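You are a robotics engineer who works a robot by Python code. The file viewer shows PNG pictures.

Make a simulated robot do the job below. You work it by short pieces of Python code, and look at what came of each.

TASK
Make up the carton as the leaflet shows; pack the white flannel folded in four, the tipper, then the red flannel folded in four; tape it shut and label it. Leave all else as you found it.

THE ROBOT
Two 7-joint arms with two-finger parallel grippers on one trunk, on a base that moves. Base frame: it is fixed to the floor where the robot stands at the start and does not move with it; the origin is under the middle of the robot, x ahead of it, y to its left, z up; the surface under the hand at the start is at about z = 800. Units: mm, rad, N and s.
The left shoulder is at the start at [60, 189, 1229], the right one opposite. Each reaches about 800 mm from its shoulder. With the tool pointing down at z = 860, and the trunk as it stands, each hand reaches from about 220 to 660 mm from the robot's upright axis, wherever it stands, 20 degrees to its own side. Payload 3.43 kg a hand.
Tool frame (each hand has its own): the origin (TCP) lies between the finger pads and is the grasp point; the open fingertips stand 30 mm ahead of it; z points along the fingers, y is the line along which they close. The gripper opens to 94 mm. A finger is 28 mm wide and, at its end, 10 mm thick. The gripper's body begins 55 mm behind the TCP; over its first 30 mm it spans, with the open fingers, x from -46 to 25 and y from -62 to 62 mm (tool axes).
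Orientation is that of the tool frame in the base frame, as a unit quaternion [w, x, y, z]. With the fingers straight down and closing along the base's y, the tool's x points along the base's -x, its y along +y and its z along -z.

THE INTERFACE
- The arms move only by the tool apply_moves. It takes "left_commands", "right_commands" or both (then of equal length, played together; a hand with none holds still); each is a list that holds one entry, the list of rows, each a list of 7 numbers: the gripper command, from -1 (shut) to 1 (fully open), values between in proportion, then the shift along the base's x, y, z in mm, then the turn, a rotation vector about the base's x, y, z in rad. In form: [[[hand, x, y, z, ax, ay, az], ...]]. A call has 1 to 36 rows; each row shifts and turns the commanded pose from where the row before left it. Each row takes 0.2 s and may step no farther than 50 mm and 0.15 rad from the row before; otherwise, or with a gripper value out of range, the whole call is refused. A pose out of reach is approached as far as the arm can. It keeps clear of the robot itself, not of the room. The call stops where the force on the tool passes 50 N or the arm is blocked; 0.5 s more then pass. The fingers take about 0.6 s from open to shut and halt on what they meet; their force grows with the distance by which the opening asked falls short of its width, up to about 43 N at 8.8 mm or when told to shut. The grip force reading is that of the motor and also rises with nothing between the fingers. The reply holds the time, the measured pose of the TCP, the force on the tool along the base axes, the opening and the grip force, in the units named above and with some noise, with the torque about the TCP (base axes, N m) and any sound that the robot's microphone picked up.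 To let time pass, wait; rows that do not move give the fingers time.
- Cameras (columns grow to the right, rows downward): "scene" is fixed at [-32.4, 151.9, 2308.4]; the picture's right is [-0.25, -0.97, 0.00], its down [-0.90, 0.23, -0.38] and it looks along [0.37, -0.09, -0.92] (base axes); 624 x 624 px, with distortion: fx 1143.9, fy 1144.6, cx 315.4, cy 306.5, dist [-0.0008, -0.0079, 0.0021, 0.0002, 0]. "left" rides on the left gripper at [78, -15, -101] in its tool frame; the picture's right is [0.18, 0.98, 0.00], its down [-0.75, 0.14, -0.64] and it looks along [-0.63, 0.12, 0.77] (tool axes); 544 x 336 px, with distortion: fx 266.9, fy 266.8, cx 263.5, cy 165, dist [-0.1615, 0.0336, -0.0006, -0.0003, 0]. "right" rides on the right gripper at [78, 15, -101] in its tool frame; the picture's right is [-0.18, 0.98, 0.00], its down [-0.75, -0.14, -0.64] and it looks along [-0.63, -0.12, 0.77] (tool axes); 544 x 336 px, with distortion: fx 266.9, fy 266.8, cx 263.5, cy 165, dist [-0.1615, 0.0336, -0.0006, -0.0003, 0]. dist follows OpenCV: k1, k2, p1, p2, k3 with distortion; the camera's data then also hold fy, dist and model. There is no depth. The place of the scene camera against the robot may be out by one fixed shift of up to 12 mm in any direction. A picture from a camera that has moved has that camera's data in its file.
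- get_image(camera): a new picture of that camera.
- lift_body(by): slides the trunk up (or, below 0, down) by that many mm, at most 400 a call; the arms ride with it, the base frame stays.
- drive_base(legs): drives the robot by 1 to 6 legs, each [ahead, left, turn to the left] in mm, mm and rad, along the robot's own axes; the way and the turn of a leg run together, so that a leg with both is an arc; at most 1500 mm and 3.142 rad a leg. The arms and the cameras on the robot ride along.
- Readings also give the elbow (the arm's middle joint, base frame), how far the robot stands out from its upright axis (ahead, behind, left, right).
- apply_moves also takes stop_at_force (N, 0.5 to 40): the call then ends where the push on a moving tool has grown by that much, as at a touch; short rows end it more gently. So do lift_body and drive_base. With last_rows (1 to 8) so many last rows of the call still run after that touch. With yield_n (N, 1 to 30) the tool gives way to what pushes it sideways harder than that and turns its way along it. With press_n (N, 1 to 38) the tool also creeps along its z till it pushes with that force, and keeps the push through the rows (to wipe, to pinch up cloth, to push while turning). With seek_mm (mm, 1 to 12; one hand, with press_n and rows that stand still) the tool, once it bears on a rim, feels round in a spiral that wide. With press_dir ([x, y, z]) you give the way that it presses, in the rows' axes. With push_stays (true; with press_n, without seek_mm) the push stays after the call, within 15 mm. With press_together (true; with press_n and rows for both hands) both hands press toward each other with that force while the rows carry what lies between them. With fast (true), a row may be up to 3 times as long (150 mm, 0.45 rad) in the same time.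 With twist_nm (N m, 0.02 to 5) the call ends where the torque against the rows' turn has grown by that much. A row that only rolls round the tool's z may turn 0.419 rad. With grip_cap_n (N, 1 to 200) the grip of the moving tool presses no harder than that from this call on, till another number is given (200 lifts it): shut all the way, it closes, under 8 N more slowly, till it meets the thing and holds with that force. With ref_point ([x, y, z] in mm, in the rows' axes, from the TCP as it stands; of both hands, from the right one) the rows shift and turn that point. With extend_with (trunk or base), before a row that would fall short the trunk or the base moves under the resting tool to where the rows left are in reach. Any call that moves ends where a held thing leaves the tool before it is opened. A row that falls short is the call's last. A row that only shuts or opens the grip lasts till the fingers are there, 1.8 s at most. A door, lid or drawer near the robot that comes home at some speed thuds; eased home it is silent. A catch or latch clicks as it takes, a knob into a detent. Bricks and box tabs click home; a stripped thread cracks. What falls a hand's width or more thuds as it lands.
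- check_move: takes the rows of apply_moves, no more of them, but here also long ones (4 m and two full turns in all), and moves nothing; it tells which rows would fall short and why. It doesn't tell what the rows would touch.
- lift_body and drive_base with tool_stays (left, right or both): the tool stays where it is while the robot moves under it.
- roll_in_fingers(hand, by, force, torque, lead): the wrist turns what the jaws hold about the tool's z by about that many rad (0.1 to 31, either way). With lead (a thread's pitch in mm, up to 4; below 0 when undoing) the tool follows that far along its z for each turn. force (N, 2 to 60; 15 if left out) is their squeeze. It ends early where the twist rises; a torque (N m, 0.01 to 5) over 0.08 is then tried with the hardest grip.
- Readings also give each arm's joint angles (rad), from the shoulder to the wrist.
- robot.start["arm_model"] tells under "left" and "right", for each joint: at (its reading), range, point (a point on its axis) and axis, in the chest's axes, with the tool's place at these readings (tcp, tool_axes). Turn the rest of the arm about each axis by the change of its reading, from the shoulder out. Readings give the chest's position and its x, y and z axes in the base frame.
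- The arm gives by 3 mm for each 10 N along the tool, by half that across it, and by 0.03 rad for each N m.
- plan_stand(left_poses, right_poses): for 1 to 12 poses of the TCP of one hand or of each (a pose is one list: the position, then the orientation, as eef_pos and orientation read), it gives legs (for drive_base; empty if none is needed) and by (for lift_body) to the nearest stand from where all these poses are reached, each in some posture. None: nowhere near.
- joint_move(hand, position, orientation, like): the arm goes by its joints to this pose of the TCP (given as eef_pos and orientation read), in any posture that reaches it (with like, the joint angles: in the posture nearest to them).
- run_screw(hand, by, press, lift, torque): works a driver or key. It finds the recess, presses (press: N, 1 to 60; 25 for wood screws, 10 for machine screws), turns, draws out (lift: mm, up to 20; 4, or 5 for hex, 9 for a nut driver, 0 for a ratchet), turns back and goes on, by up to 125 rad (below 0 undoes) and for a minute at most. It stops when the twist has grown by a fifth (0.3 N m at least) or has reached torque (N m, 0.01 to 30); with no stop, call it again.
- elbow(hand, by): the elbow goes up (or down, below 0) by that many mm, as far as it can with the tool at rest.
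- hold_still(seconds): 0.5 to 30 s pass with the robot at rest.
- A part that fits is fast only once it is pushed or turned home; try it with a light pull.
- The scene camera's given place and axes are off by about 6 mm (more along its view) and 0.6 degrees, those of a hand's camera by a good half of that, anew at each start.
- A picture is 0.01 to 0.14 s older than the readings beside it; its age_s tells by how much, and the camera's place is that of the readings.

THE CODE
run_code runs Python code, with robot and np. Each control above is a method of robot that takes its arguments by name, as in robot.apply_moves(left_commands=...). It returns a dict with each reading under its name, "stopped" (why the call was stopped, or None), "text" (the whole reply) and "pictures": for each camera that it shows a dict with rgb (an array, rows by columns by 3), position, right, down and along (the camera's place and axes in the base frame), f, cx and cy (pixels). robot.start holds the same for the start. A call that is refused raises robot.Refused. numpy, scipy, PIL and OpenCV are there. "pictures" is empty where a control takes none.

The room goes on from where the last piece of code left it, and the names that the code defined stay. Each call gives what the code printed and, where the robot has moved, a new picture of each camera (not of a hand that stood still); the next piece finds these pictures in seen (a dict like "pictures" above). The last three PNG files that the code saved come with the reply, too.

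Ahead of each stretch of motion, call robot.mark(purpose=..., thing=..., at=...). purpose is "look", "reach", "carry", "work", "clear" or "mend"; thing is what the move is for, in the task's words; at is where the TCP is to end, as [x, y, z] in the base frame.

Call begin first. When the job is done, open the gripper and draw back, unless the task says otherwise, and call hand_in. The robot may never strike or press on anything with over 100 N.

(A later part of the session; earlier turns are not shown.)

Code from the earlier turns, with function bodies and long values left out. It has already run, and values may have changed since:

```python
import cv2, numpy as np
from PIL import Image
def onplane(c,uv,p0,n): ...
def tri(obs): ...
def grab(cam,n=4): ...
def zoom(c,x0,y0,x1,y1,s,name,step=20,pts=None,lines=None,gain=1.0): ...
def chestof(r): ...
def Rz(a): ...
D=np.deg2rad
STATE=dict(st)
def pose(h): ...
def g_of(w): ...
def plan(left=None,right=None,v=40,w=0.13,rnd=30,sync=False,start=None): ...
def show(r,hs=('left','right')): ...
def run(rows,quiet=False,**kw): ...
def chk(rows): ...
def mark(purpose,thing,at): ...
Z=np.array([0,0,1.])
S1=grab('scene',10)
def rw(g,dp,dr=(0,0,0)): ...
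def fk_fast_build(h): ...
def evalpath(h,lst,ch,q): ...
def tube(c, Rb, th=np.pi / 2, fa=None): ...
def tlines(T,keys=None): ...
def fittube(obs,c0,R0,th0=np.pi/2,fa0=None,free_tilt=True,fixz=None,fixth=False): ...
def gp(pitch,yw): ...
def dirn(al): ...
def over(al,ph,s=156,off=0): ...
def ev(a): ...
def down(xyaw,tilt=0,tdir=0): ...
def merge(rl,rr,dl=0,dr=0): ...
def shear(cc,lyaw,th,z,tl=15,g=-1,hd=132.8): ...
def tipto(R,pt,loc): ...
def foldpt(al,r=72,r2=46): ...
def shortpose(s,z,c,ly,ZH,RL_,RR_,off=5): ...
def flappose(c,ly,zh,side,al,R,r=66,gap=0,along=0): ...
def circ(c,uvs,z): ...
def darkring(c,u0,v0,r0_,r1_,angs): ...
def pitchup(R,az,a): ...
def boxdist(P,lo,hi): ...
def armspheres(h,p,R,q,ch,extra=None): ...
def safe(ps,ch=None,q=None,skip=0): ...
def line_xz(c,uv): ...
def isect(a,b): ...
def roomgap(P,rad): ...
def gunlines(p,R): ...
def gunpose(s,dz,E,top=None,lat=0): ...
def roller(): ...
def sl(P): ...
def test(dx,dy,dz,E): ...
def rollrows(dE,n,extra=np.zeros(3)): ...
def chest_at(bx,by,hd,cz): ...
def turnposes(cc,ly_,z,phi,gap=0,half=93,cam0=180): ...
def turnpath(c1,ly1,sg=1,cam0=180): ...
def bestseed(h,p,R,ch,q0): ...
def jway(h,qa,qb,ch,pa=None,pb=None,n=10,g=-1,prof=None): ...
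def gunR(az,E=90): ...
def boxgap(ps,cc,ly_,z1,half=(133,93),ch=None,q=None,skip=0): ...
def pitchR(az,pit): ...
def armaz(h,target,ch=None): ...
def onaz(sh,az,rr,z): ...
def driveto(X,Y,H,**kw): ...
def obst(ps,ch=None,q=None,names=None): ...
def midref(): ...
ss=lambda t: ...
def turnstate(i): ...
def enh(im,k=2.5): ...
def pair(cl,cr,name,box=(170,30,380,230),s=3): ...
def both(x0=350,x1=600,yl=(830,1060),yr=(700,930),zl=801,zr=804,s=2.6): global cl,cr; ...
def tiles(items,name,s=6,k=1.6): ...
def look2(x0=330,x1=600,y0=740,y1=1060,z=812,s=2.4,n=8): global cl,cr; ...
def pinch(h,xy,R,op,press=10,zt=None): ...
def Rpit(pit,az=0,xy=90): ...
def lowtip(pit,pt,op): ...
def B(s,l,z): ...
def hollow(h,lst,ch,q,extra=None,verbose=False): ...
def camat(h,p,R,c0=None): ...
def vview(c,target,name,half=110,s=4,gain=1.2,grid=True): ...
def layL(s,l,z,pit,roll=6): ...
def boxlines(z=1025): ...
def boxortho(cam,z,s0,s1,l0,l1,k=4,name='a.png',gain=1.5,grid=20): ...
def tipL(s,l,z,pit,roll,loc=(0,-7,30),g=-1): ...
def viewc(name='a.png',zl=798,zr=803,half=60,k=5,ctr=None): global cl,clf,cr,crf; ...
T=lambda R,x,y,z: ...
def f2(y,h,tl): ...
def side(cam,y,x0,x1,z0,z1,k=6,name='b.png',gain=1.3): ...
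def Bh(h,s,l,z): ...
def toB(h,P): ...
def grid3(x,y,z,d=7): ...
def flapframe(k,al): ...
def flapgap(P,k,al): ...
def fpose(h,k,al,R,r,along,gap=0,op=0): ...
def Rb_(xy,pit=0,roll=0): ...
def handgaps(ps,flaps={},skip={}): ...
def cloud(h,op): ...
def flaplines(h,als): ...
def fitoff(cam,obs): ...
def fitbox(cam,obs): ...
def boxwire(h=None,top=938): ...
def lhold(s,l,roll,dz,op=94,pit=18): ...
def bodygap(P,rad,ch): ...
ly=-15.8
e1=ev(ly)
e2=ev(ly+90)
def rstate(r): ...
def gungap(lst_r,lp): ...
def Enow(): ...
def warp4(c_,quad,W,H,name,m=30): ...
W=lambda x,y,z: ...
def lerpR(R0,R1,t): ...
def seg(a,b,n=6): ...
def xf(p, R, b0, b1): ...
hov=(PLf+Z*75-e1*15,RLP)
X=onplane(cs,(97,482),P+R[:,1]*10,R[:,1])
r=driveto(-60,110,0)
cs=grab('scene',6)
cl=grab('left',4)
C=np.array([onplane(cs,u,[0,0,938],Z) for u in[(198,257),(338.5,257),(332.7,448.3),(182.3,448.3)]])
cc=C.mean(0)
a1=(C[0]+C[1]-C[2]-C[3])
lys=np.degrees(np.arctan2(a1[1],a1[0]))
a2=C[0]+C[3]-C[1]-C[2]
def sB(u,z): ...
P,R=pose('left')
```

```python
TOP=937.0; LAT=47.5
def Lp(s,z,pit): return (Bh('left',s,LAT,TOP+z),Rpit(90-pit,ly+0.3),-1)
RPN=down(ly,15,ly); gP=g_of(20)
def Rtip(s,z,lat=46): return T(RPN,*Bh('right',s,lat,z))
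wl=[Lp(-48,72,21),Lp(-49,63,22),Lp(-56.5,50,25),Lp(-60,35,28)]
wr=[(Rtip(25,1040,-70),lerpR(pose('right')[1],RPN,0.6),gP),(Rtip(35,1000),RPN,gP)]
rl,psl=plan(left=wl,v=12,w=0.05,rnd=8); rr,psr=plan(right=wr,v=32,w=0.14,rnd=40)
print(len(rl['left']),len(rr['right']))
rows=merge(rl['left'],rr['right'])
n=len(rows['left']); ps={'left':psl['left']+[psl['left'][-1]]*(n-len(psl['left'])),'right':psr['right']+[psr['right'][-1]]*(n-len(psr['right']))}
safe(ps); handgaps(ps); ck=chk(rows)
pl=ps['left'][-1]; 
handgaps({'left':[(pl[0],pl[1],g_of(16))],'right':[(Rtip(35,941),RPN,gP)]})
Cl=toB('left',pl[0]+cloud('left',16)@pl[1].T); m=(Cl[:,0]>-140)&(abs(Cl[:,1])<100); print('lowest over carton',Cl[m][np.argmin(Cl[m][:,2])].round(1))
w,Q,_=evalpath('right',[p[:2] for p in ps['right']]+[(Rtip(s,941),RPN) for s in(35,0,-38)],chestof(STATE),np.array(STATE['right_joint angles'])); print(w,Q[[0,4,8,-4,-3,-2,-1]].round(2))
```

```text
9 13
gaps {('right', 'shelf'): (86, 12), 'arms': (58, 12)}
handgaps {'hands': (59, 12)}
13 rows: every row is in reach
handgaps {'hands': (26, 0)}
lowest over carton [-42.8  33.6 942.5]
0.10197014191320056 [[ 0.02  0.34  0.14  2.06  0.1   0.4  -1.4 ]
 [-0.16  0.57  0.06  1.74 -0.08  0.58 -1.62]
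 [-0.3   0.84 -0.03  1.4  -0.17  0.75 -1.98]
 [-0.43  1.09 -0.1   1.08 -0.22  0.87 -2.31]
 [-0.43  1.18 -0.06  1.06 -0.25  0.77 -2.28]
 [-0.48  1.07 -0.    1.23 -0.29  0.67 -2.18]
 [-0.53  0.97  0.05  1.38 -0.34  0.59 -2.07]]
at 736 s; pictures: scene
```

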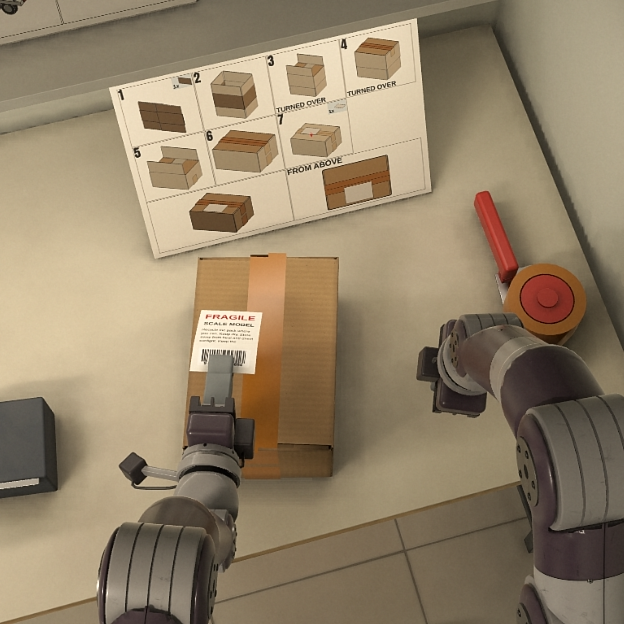

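```python
rl,psl=plan(left=wl,v=8,w=0.04,rnd=8)
rows=merge(rl['left'],rr['right']); ck=chk(rows)
if 'short' not in ck['text']:
    mark('carry','label',wl[-1][0]); r=run(rows)
cs=grab('scene',4); cl=grab('left',4); cr=grab('right',4)
Image.fromarray(cv2.resize(cl['rgb'],None,fx=2,fy=2,interpolation=cv2.INTER_CUBIC)).save('l.png')
Image.fromarray(cv2.resize(cr['rgb'],None,fx=2,fy=2,interpolation=cv2.INTER_CUBIC)).save('r.png')
zoom(cs,150,240,370,500,4,'sz.png',step=20)
print(toB('left',pose('left')[0]).round(1),toB('right',pose('right')[0]+30*pose('right')[1][:,2]).round(1))
```

```text
13 rows: every row is in reach
t=740.0 stopped: None
  left [456.3 159.6 967.8] z [ 0.85 -0.24 -0.47] F [3.0, -1.1, -0.9] T [0.01, 0.1, 0.06] open 0.0 43.5 q [-0.3, 0.3, 1.24, 1.41, 0.03, -0.89, -1.57]
  right [ 546.8  130.9 1031.3] z [ 0.25 -0.07 -0.97] F [0.1, -0.6, -0.2] T [0.1, 0.01, 0.03] open 21.0 0.1 q [-0.43, 1.07, -0.07, 1.09, -0.23, 0.86, -2.3]
  > left joints allow a turn about the tool's z of: [1.396, -4.538]
  > right joints allow a turn about the tool's z of: [5.236, -0.698]
  > stops so far: 1
[[-60.9  48.8 972.8]] [[  33.8   47.3 1000.3]]
at 740 s; pictures: scene, right, left, l.png, r.png, sz.png
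```

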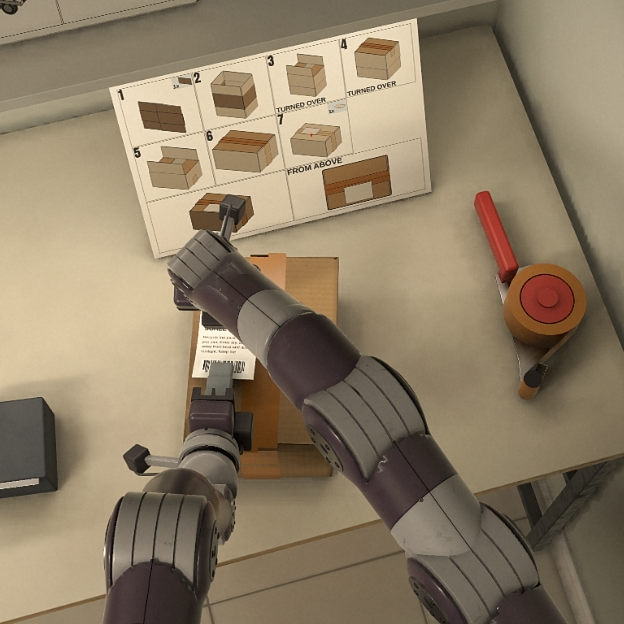

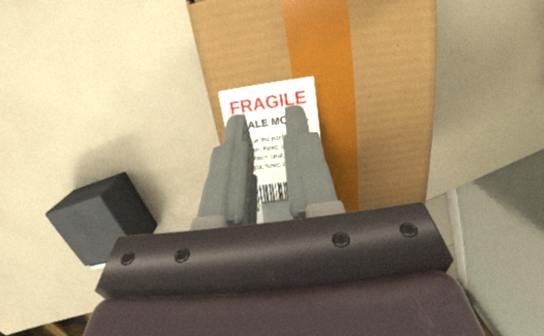

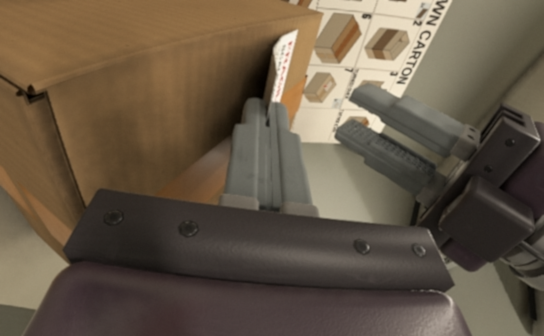

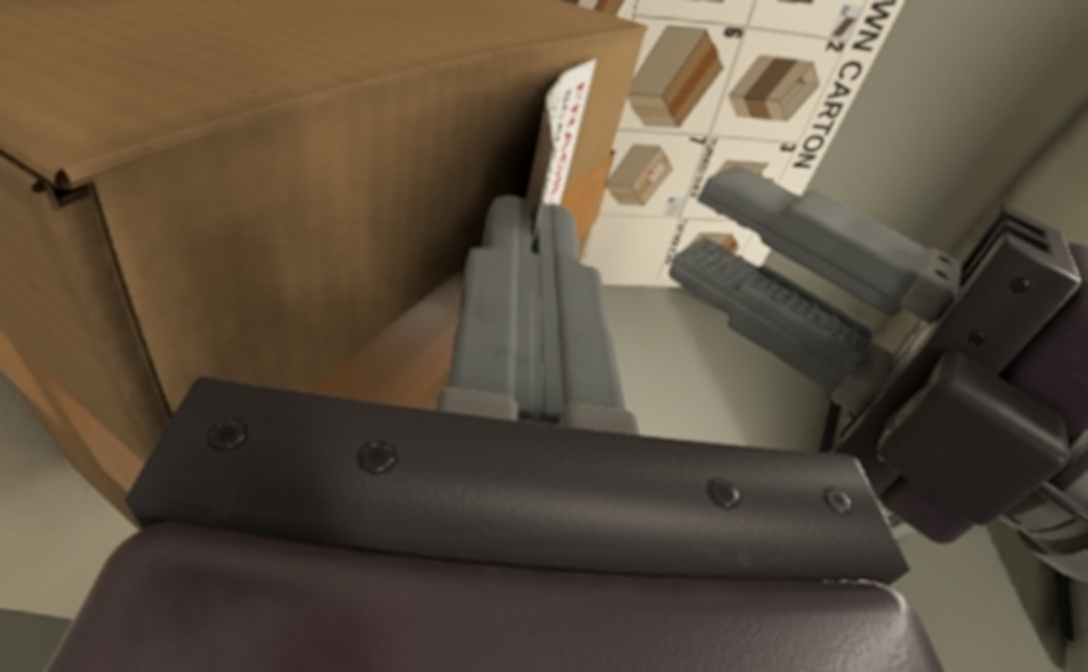

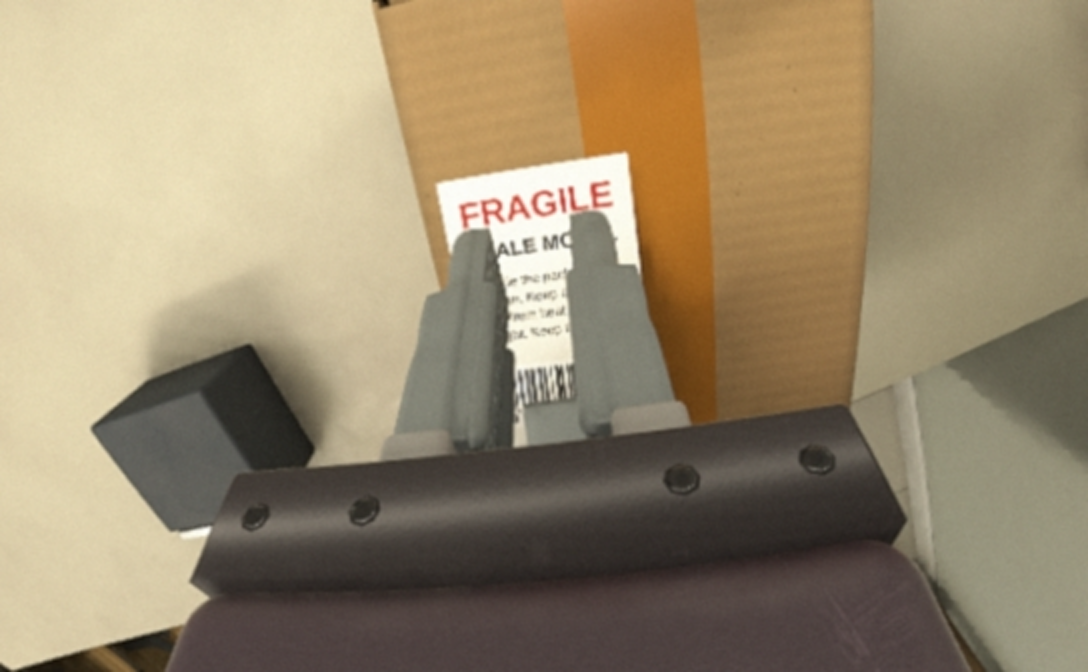

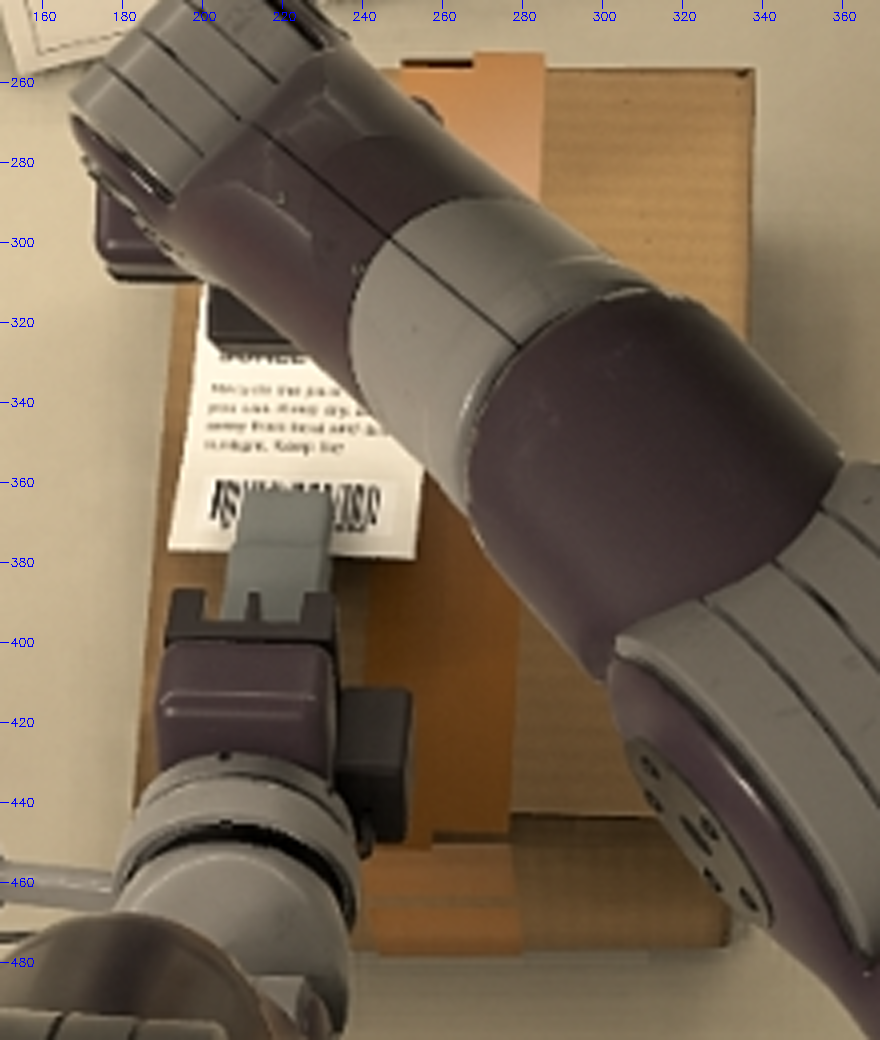

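```python
def rB(u,z=941): return toB('right',onplane(cr,u,[0,0,z],Z))[0].round(1)
print('label far',rB((218.3,91.3)),rB((313.5,76.3)),'sides',rB((224.5,130)),rB((320,130)))
print('box left edge',rB((187.5,3)),rB((218,142)),'far flap edge',rB((192,3)),'right edge',rB((436,20)),rB((426,195)))
print('tape',rB((283,2)),rB((291,78)),rB((348,2)),rB((357.5,200)))
print('scene near',sB((191.7,377),968),sB((253,379),968))
```

```text
label far [ 48.2  83.8 939. ] [ 46.9   9.5 939. ] sides [ 16.3  86.4 939. ] [  3.6   9.1 939. ]
box left edge [115.8  91.4 939. ] [  7.   94.3 939. ] far flap edge [115.   88.2 939. ] right edge [ 76.3 -87.2 939. ] [-75.3 -86.3 939. ]
tape [102.5  24.  939. ] [ 48.3  26.6 939. ] [ 95.6 -21.6 939. ] [-69.2 -19.5 939. ]
scene near [-50.5  84.4 968. ] [-50.4   8.5 968. ]
at 740 s; pictures: none, as the robot has not moved
```

```python
rows,ps=plan(right=[(Rtip(38,950,47),RPN,gP)],v=22); ck=chk(rows)
if 'short' not in ck['text']:
    mark('work','label',Rtip(38,941,47)); r=run(rows,quiet=True)
    print(r['stopped'],toB('right',pose('right')[0]+30*pose('right')[1][:,2]).round(1),r['right_force'])
    if not r['stopped']:
        r=run({'right':[rw(gP,[0,0,-2.5])]*7},stop_at_force=4)
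        print(toB('right',pose('right')[0]+30*pose('right')[1][:,2]).round(1))
        if r['stopped']:
            r=run({'right':[rw(gP,[0,0,0])]*5},press_n=9,press_dir=[0,0,-1],push_stays=True)
            print(toB('right',pose('right')[0]+30*pose('right')[1][:,2]).round(1))
cl=grab('left',4); cr=grab('right',4)
Image.fromarray(cv2.resize(cl['rgb'],None,fx=2,fy=2,interpolation=cv2.INTER_CUBIC)).save('l.png')
Image.fromarray(cv2.resize(cr['rgb'],None,fx=2,fy=2,interpolation=cv2.INTER_CUBIC)).save('r.png')
```

```text
4 rows: every row is in reach
None [[ 38.1  46.3 949.6]] [0.2, -0.5, -0.2]
t=742.8 stopped: stopped in row 5 (right hand): the force on the tool changed by as much as was asked; the commanded pose now lies on the row's line, as far along as the tool got
  right [550.7 128.4 973.1] z [ 0.25 -0.07 -0.97] F [0.3, -0.4, -0.1] T [0.08, 0.04, 0.01] open 21.0 0.1 q [-0.42, 1.16, -0.03, 1.04, -0.24, 0.77, -2.29]
  > right joints allow a turn about the tool's z of: [5.236, -0.698]
  > stops so far: 1
  > stopped in row 5 (right hand): the force on the tool changed by as much as was asked; the commanded pose now lies on the row's line, as far along as the tool got
[[ 38.2  46.1 942.1]]
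t=744.0 stopped: None
  right [551.1 129.5 971.9] z [ 0.25 -0.07 -0.97] F [-1.1, -1.1, 9.4] T [0.03, 0.15, 0.02] open 21.0 0.1 q [-0.43, 1.17, -0.03, 1.03, -0.24, 0.77, -2.29]
  > right joints allow a turn about the tool's z of: [5.236, -0.698]
  > stops so far: 1
[[ 38.3  47.3 940.9]]
at 744 s; pictures: scene, right, l.png, r.png
```

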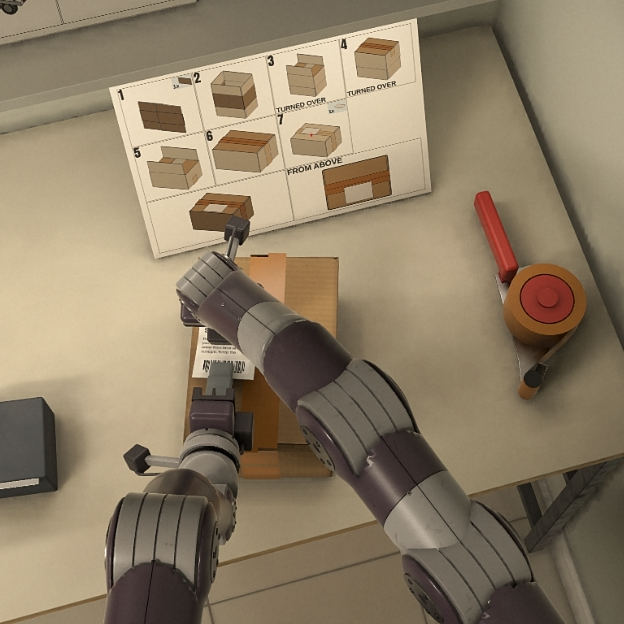

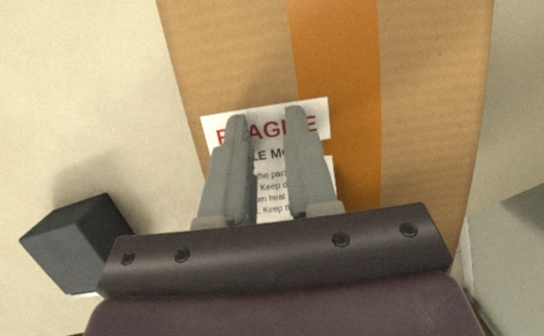

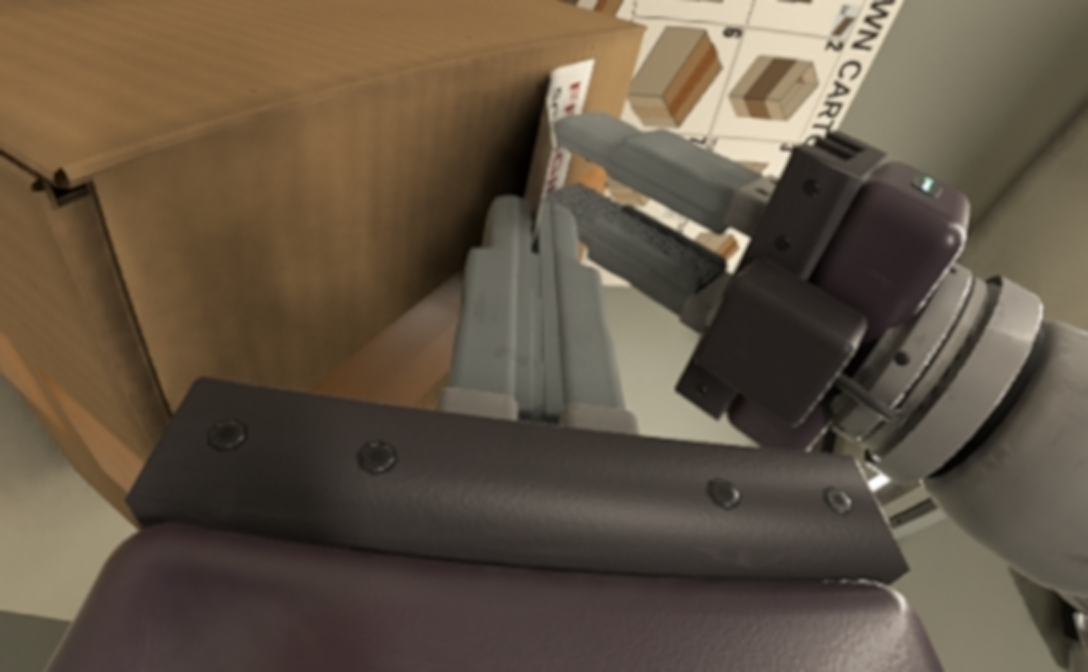

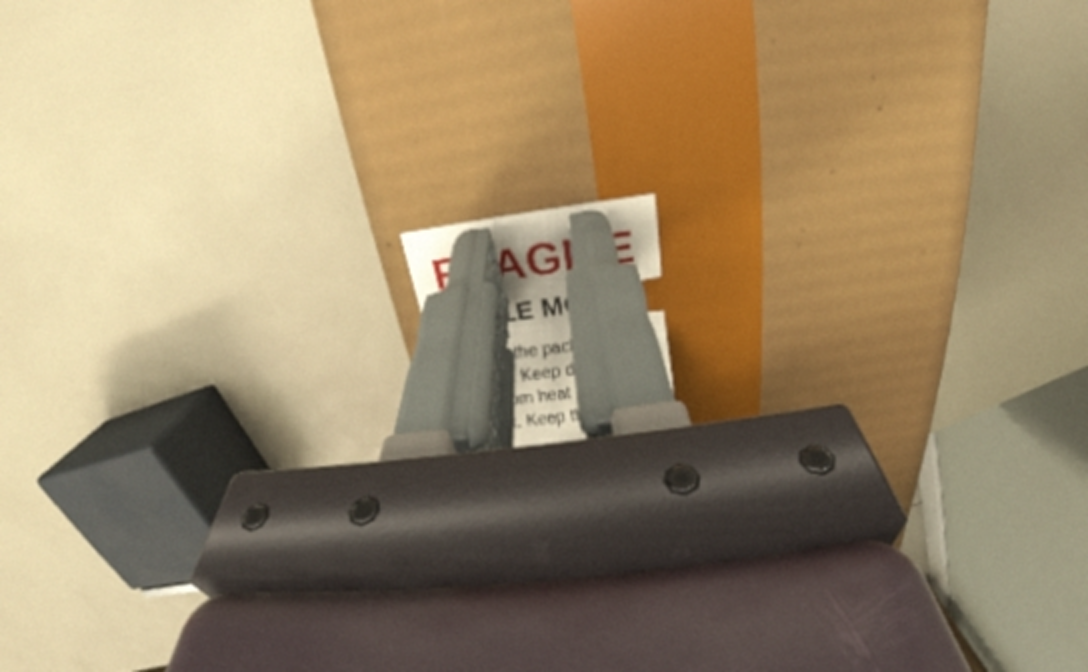

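```python
P,R=pose('left'); g14=g_of(14)
dw=-R[:,2]*0.6-e1*0.4; dw/=np.linalg.norm(dw)
rows={'left':[rw(g14,[0,0,0])]*2+[rw(g14,dw*d) for d in(4,7,9,10,10)]}
ck=chk(rows)
if 'short' not in ck['text']:
    mark('clear','label',P+dw*40); r=run(rows); show(r,['right'])
cl=grab('left',4); cs=grab('scene',4)
Image.fromarray(cv2.resize(cl['rgb'],None,fx=2,fy=2,interpolation=cv2.INTER_CUBIC)).save('l.png')
zoom(cs,150,240,370,500,4,'sz.png',step=20)
```

```text
7 rows: every row is in reach
t=746.5 stopped: None
  left [418.9 169.5 979.6] z [ 0.85 -0.24 -0.47] F [2.7, -1.2, -1.0] T [0.02, 0.08, 0.07] open 14.0 0.2 q [-0.3, 0.16, 1.3, 1.56, 0.03, -0.96, -1.57]
  > left joints allow a turn about the tool's z of: [1.396, -4.538]
  > stops so far: 1
t=746.5 stopped: None
  right [551.1 129.6 971.9] z [ 0.25 -0.07 -0.97] F [-1.0, -1.3, 8.8] T [0.09, 0.13, 0.03] open 20.8 0.0 q [-0.42, 1.18, -0.03, 1.03, -0.23, 0.77, -2.29]
  > left joints allow a turn about the tool's z of: [1.396, -4.538]
  > stops so far: 1
at 747 s; pictures: scene, left, l.png, sz.png
```

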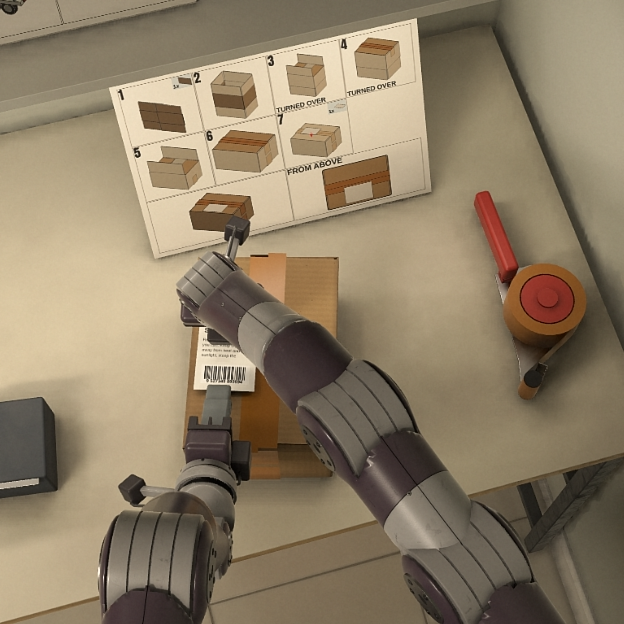

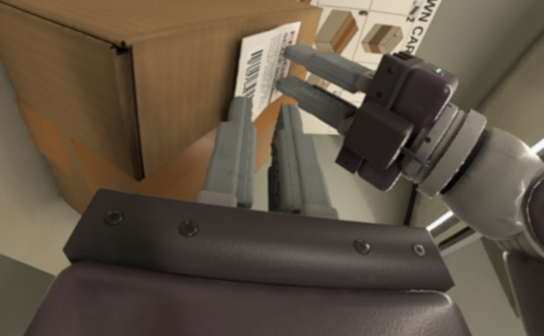

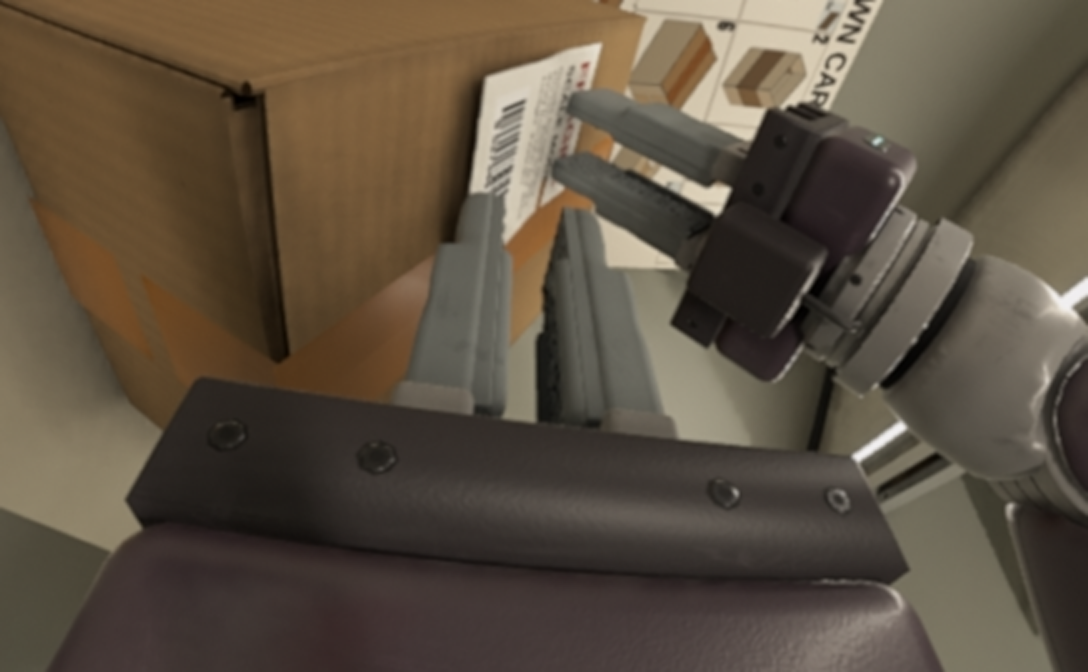

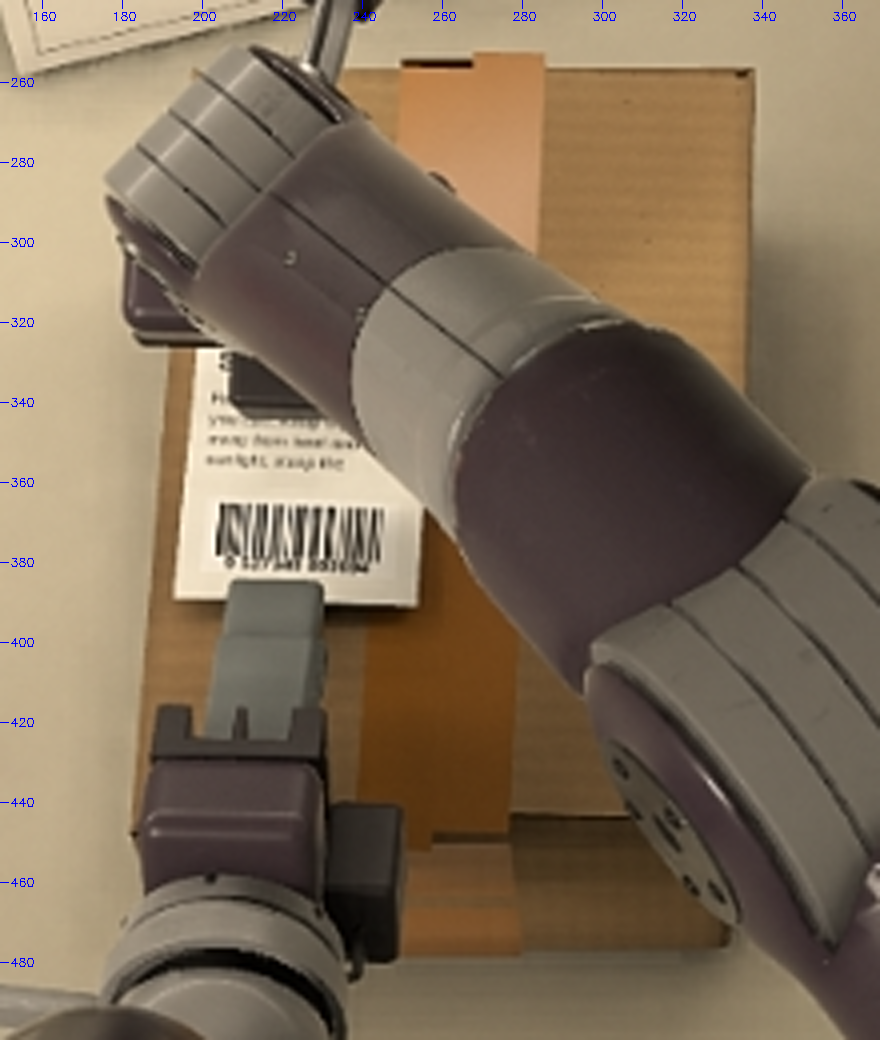

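```python
P,R=pose('left')
Lend=Bh('left',-205,75,1035)
rl,psl=plan(left=[(Bh('left',-150,55,1015),R,g_of(24)),(Lend,R,1)],v=24,rnd=25)
Pr,Rr=pose('right')
st={'right':(Pr-Z*3,Rr,gP)}
rr,psr=plan(right=[(Rtip(38,954,47),RPN,gP),(Rtip(2,957,47),RPN,gP),(Rtip(2,948,47),RPN,gP)],v=12,rnd=8,start=st)
rows=merge(rl['left'],rr['right']); n=len(rows['left'])
ps={'left':psl['left']+[psl['left'][-1]]*(n-len(psl['left'])),'right':psr['right']+[psr['right'][-1]]*(n-len(psr['right']))}
handgaps(ps); safe(ps); ck=chk(rows)
def tipR(): return toB('right',pose('right')[0]+30*pose('right')[1][:,2])[0].round(1)
if 'short' not in ck['text']:
    mark('work','label',Rtip(2,941,47)); r=run(rows,quiet=True); print(r['stopped'],tipR(),r['right_force'])
    if not r['stopped']:
        r=run({'right':[rw(gP,[0,0,-2.5])]*6},stop_at_force=4,quiet=True); print(r['stopped'],tipR())
        if r['stopped']:
            r=run({'right':[rw(gP,[0,0,0])]*5},press_n=9,press_dir=[0,0,-1],push_stays=True); print(tipR())
cl=grab('left',4); cr=grab('right',4)
Image.fromarray(cv2.resize(cl['rgb'],None,fx=2,fy=2,interpolation=cv2.INTER_CUBIC)).save('l.png')
Image.fromarray(cv2.resize(cr['rgb'],None,fx=2,fy=2,interpolation=cv2.INTER_CUBIC)).save('r.png')
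```

```text
handgaps {'hands': (51, 0)}
gaps {('right', 'shelf'): (118, 1), 'arms': (74, 0)}
7 rows: every row is in reach
None [  2.2  46.4 945.9] [0.3, -0.5, -0.1]
stopped in row 5 (right hand): the force on the tool changed by as much as was asked; the commanded pose now lies on the row's line, as far along as the tool got [  1.8  45.8 940.7]
t=750.9 stopped: None
  right [515.9 138.5 971.6] z [ 0.25 -0.07 -0.97] F [-0.9, -2.2, 9.5] T [0.2, 0.09, 0.05] open 20.8 0.0 q [-0.47, 1.01, 0.14, 1.14, -0.28, 0.68, -2.2]
  > right joints allow a turn about the tool's z of: [5.236, -0.698]
  > stops so far: 1
[  2.   46.3 940.6]
at 751 s; pictures: scene, right, left, l.png, r.png
```

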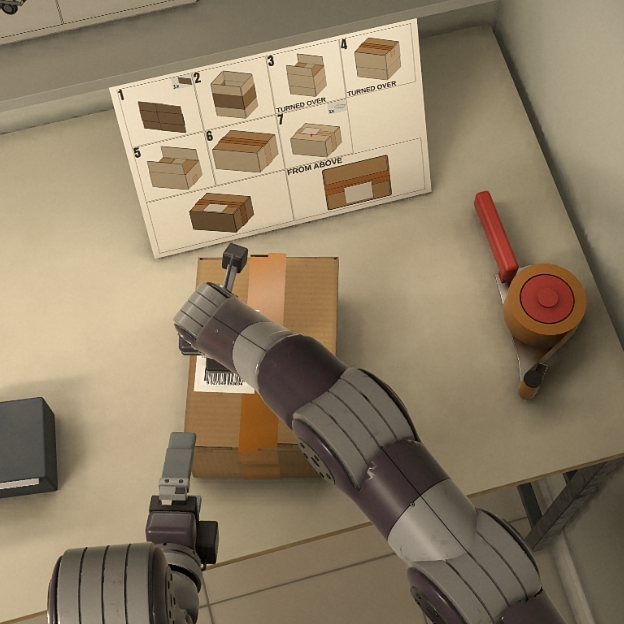

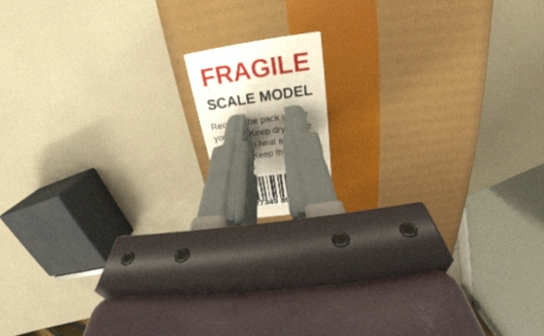

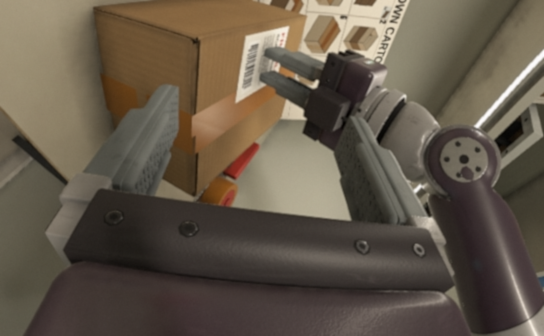

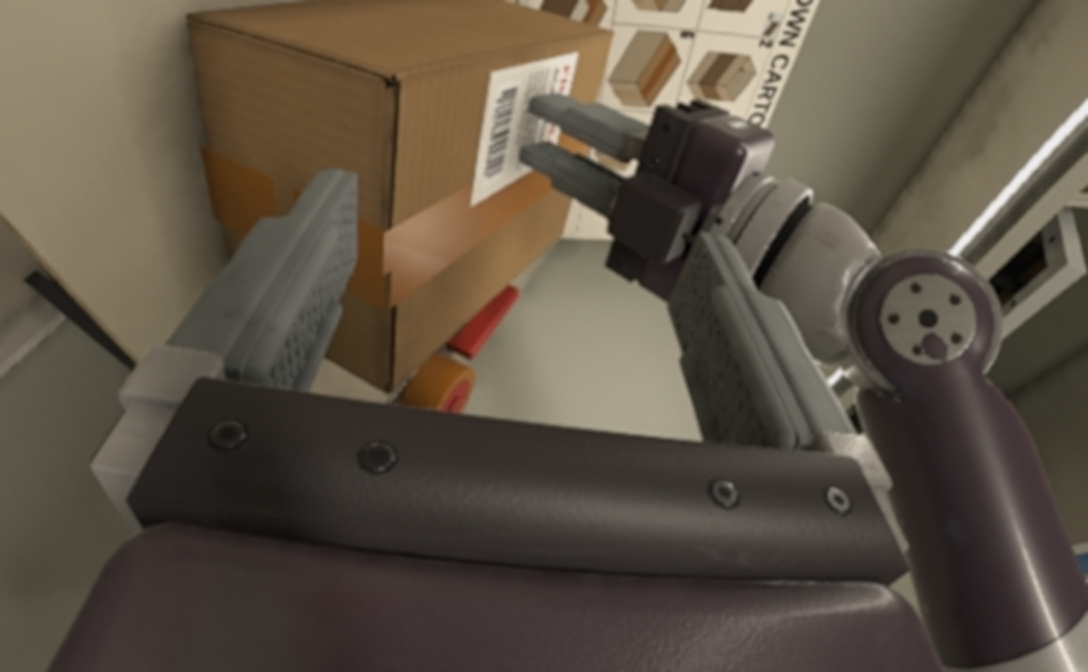

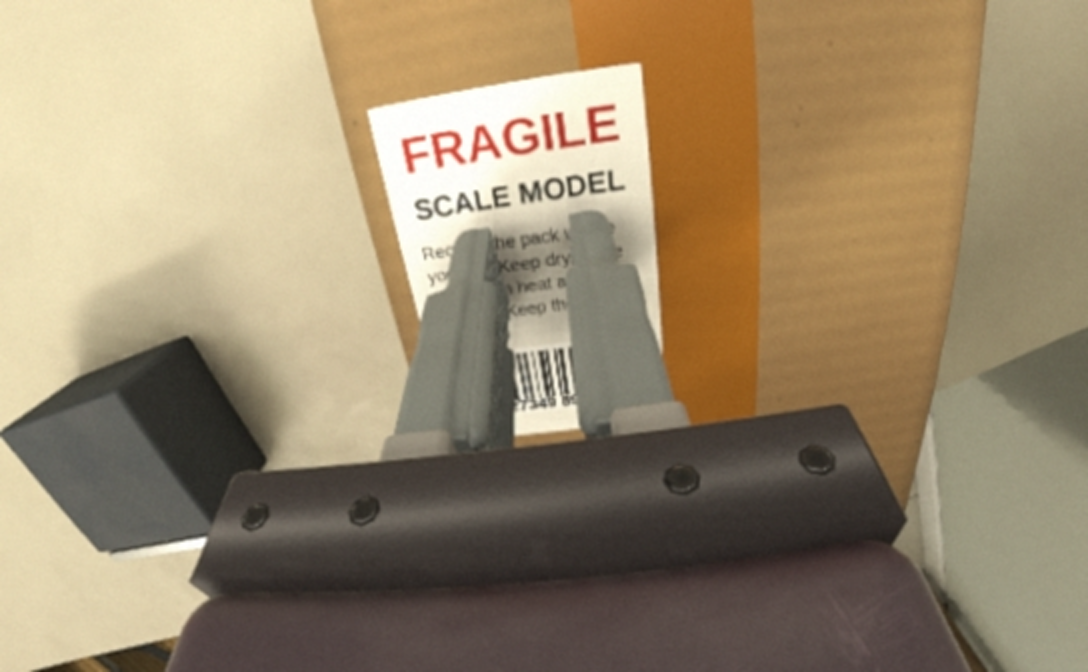

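```python
Pr,Rr=pose('right')
st={'right':(Pr-Z*4,Rr,gP)}
rows,ps=plan(right=[(Rtip(2,954,47),RPN,gP),(Rtip(-35,956,47),RPN,gP),(Rtip(-35,947,47),RPN,gP)],v=12,rnd=8,start=st)
handgaps(ps); safe(ps); ck=chk(rows)
if 'short' not in ck['text']:
    mark('work','label',Rtip(-35,941,47)); r=run(rows,quiet=True); print(r['stopped'],tipR(),r['right_force'])
    if not r['stopped']:
        r=run({'right':[rw(gP,[0,0,-2.5])]*6},stop_at_force=4,quiet=True); print(r['stopped'],tipR())
        if r['stopped']:
            r=run({'right':[rw(gP,[0,0,0])]*5},press_n=9,press_dir=[0,0,-1],push_stays=True); print(tipR())
cl=grab('left',4); cr=grab('right',4)
zoom(cl,200,0,340,130,7,'l.png',step=0)
Image.fromarray(cv2.resize(cr['rgb'],None,fx=2,fy=2,interpolation=cv2.INTER_CUBIC)).save('r.png')
```

```text
handgaps {'hands': (38, 5)}
gaps {'arms': (71, 5)}
6 rows: every row is in reach
None [-34.9  46.8 946. ] [0.3, -0.7, -0.2]
stopped in row 5 (right hand): the force on the tool changed by as much as was asked; the commanded pose now lies on the row's line, as far along as the tool got [-35.1  47.2 940.5]
t=755.1 stopped: None
  right [480.5 149.6 971.4] z [ 0.25 -0.07 -0.97] F [-0.3, -2.4, 8.8] T [0.14, 0.07, 0.01] open 20.8 0.2 q [-0.52, 0.91, 0.2, 1.26, -0.33, 0.61, -2.09]
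  > right joints allow a turn about the tool's z of: [5.061, -0.873]
  > stops so far: 1
[-35.2  47.2 940.4]
at 755 s; pictures: scene, right, l.png, r.png
```

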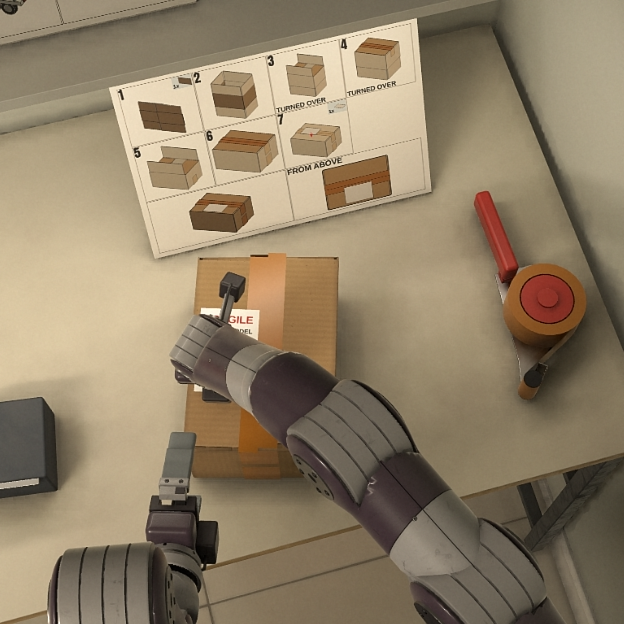

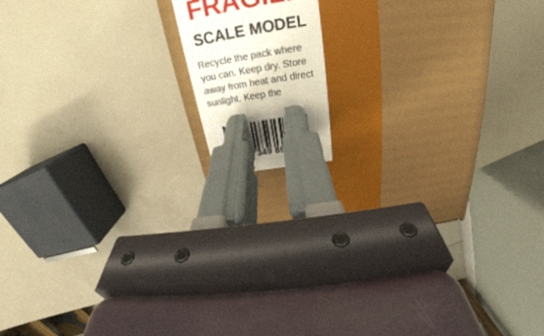

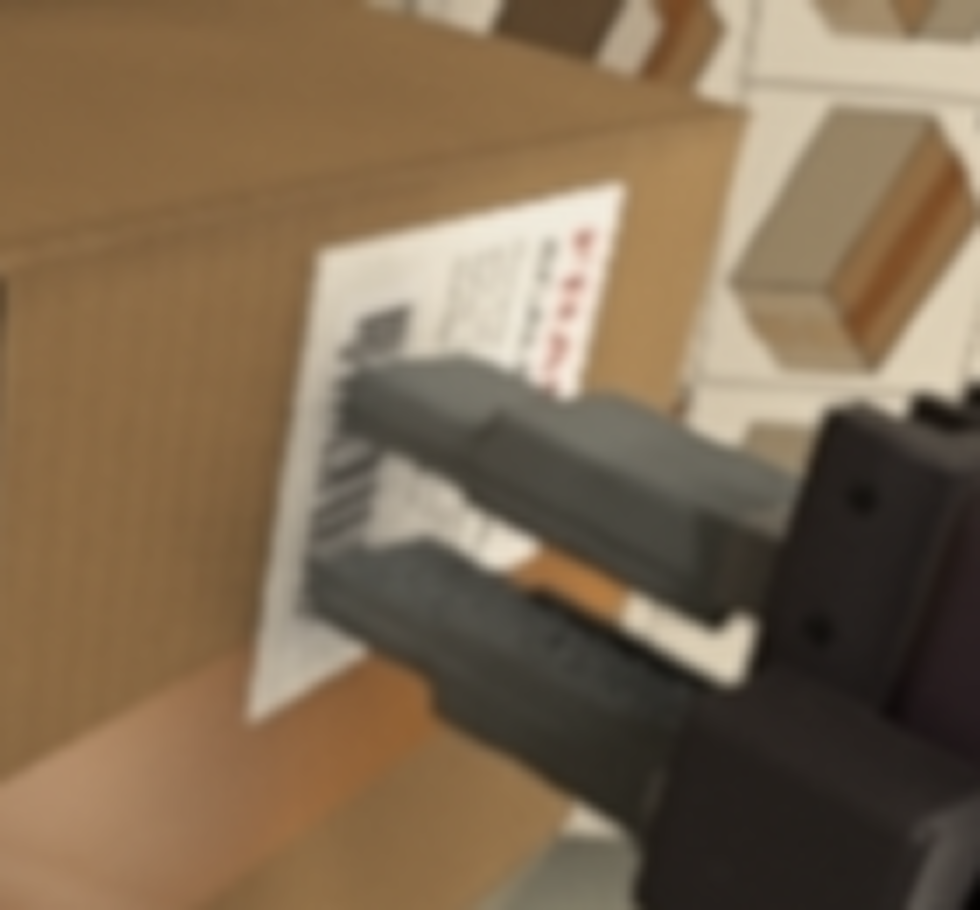

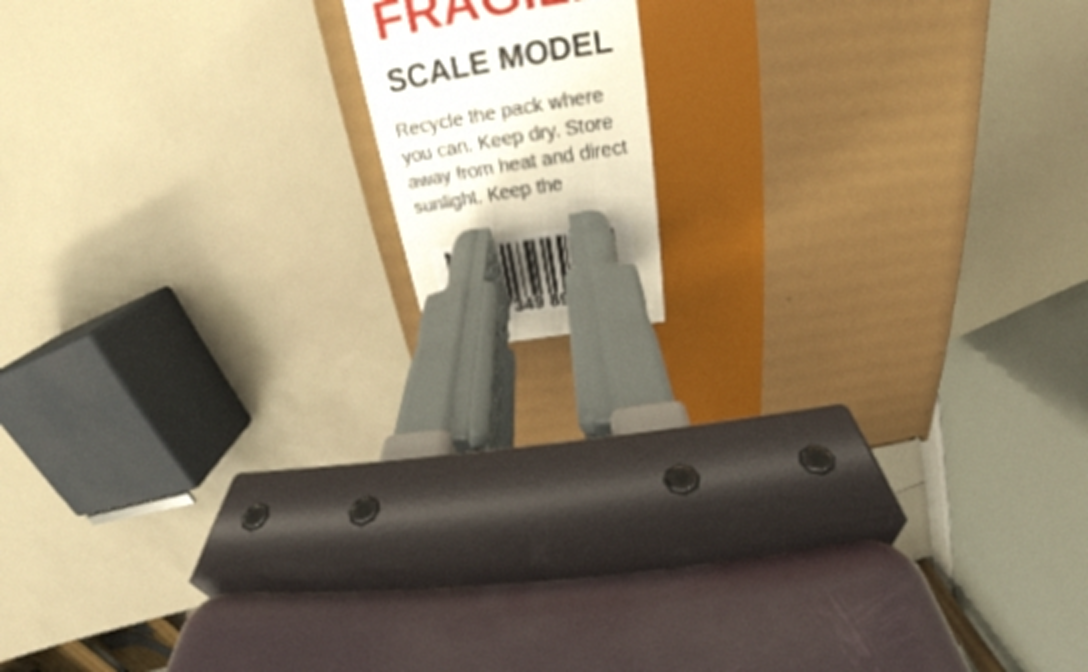

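```python
Pr,Rr=pose('right')
st={'right':(Pr-Z*4,Rr,gP)}
Rend=np.array([350,-90,1090.])
rows,ps=plan(right=[(Pr+Z*55-e2*10,Rr,g_of(35)),(Rend,down(-35,14,0),1)],v=32,rnd=35,start=st)
handgaps(ps); safe(ps); ck=chk(rows)
if 'short' not in ck['text']:
    mark('clear','label',Rend); r=run(rows)
cs=grab('scene',8); cl=grab('left',6)
zoom(cs,160,235,360,495,4,'sz.png',step=0)
zoom(cl,70,0,340,215,4,'l.png',step=0)
s1=S1['rgb'] if isinstance(S1,dict) else S1
Image.fromarray(np.hstack([s1,cs['rgb']])).save('cmp.png')
```

```text
handgaps {'hands': (40, 0)}
gaps {'arms': (72, 0)}
12 rows: every row is in reach
t=758.6 stopped: None
  right [ 349.6  -90.2 1089.6] z [ 0.24 -0.   -0.97] F [0.5, -0.4, -0.2] T [0.08, 0.06, 0.01] open 93.8 0.0 q [0.02, 0.11, 0.33, 2.09, 0.0, 0.37, -2.56]
  > right joints allow a turn about the tool's z of: [5.585, -0.349]
  > stops so far: 1
at 759 s; pictures: scene, right, sz.png, l.png, cmp.png
```

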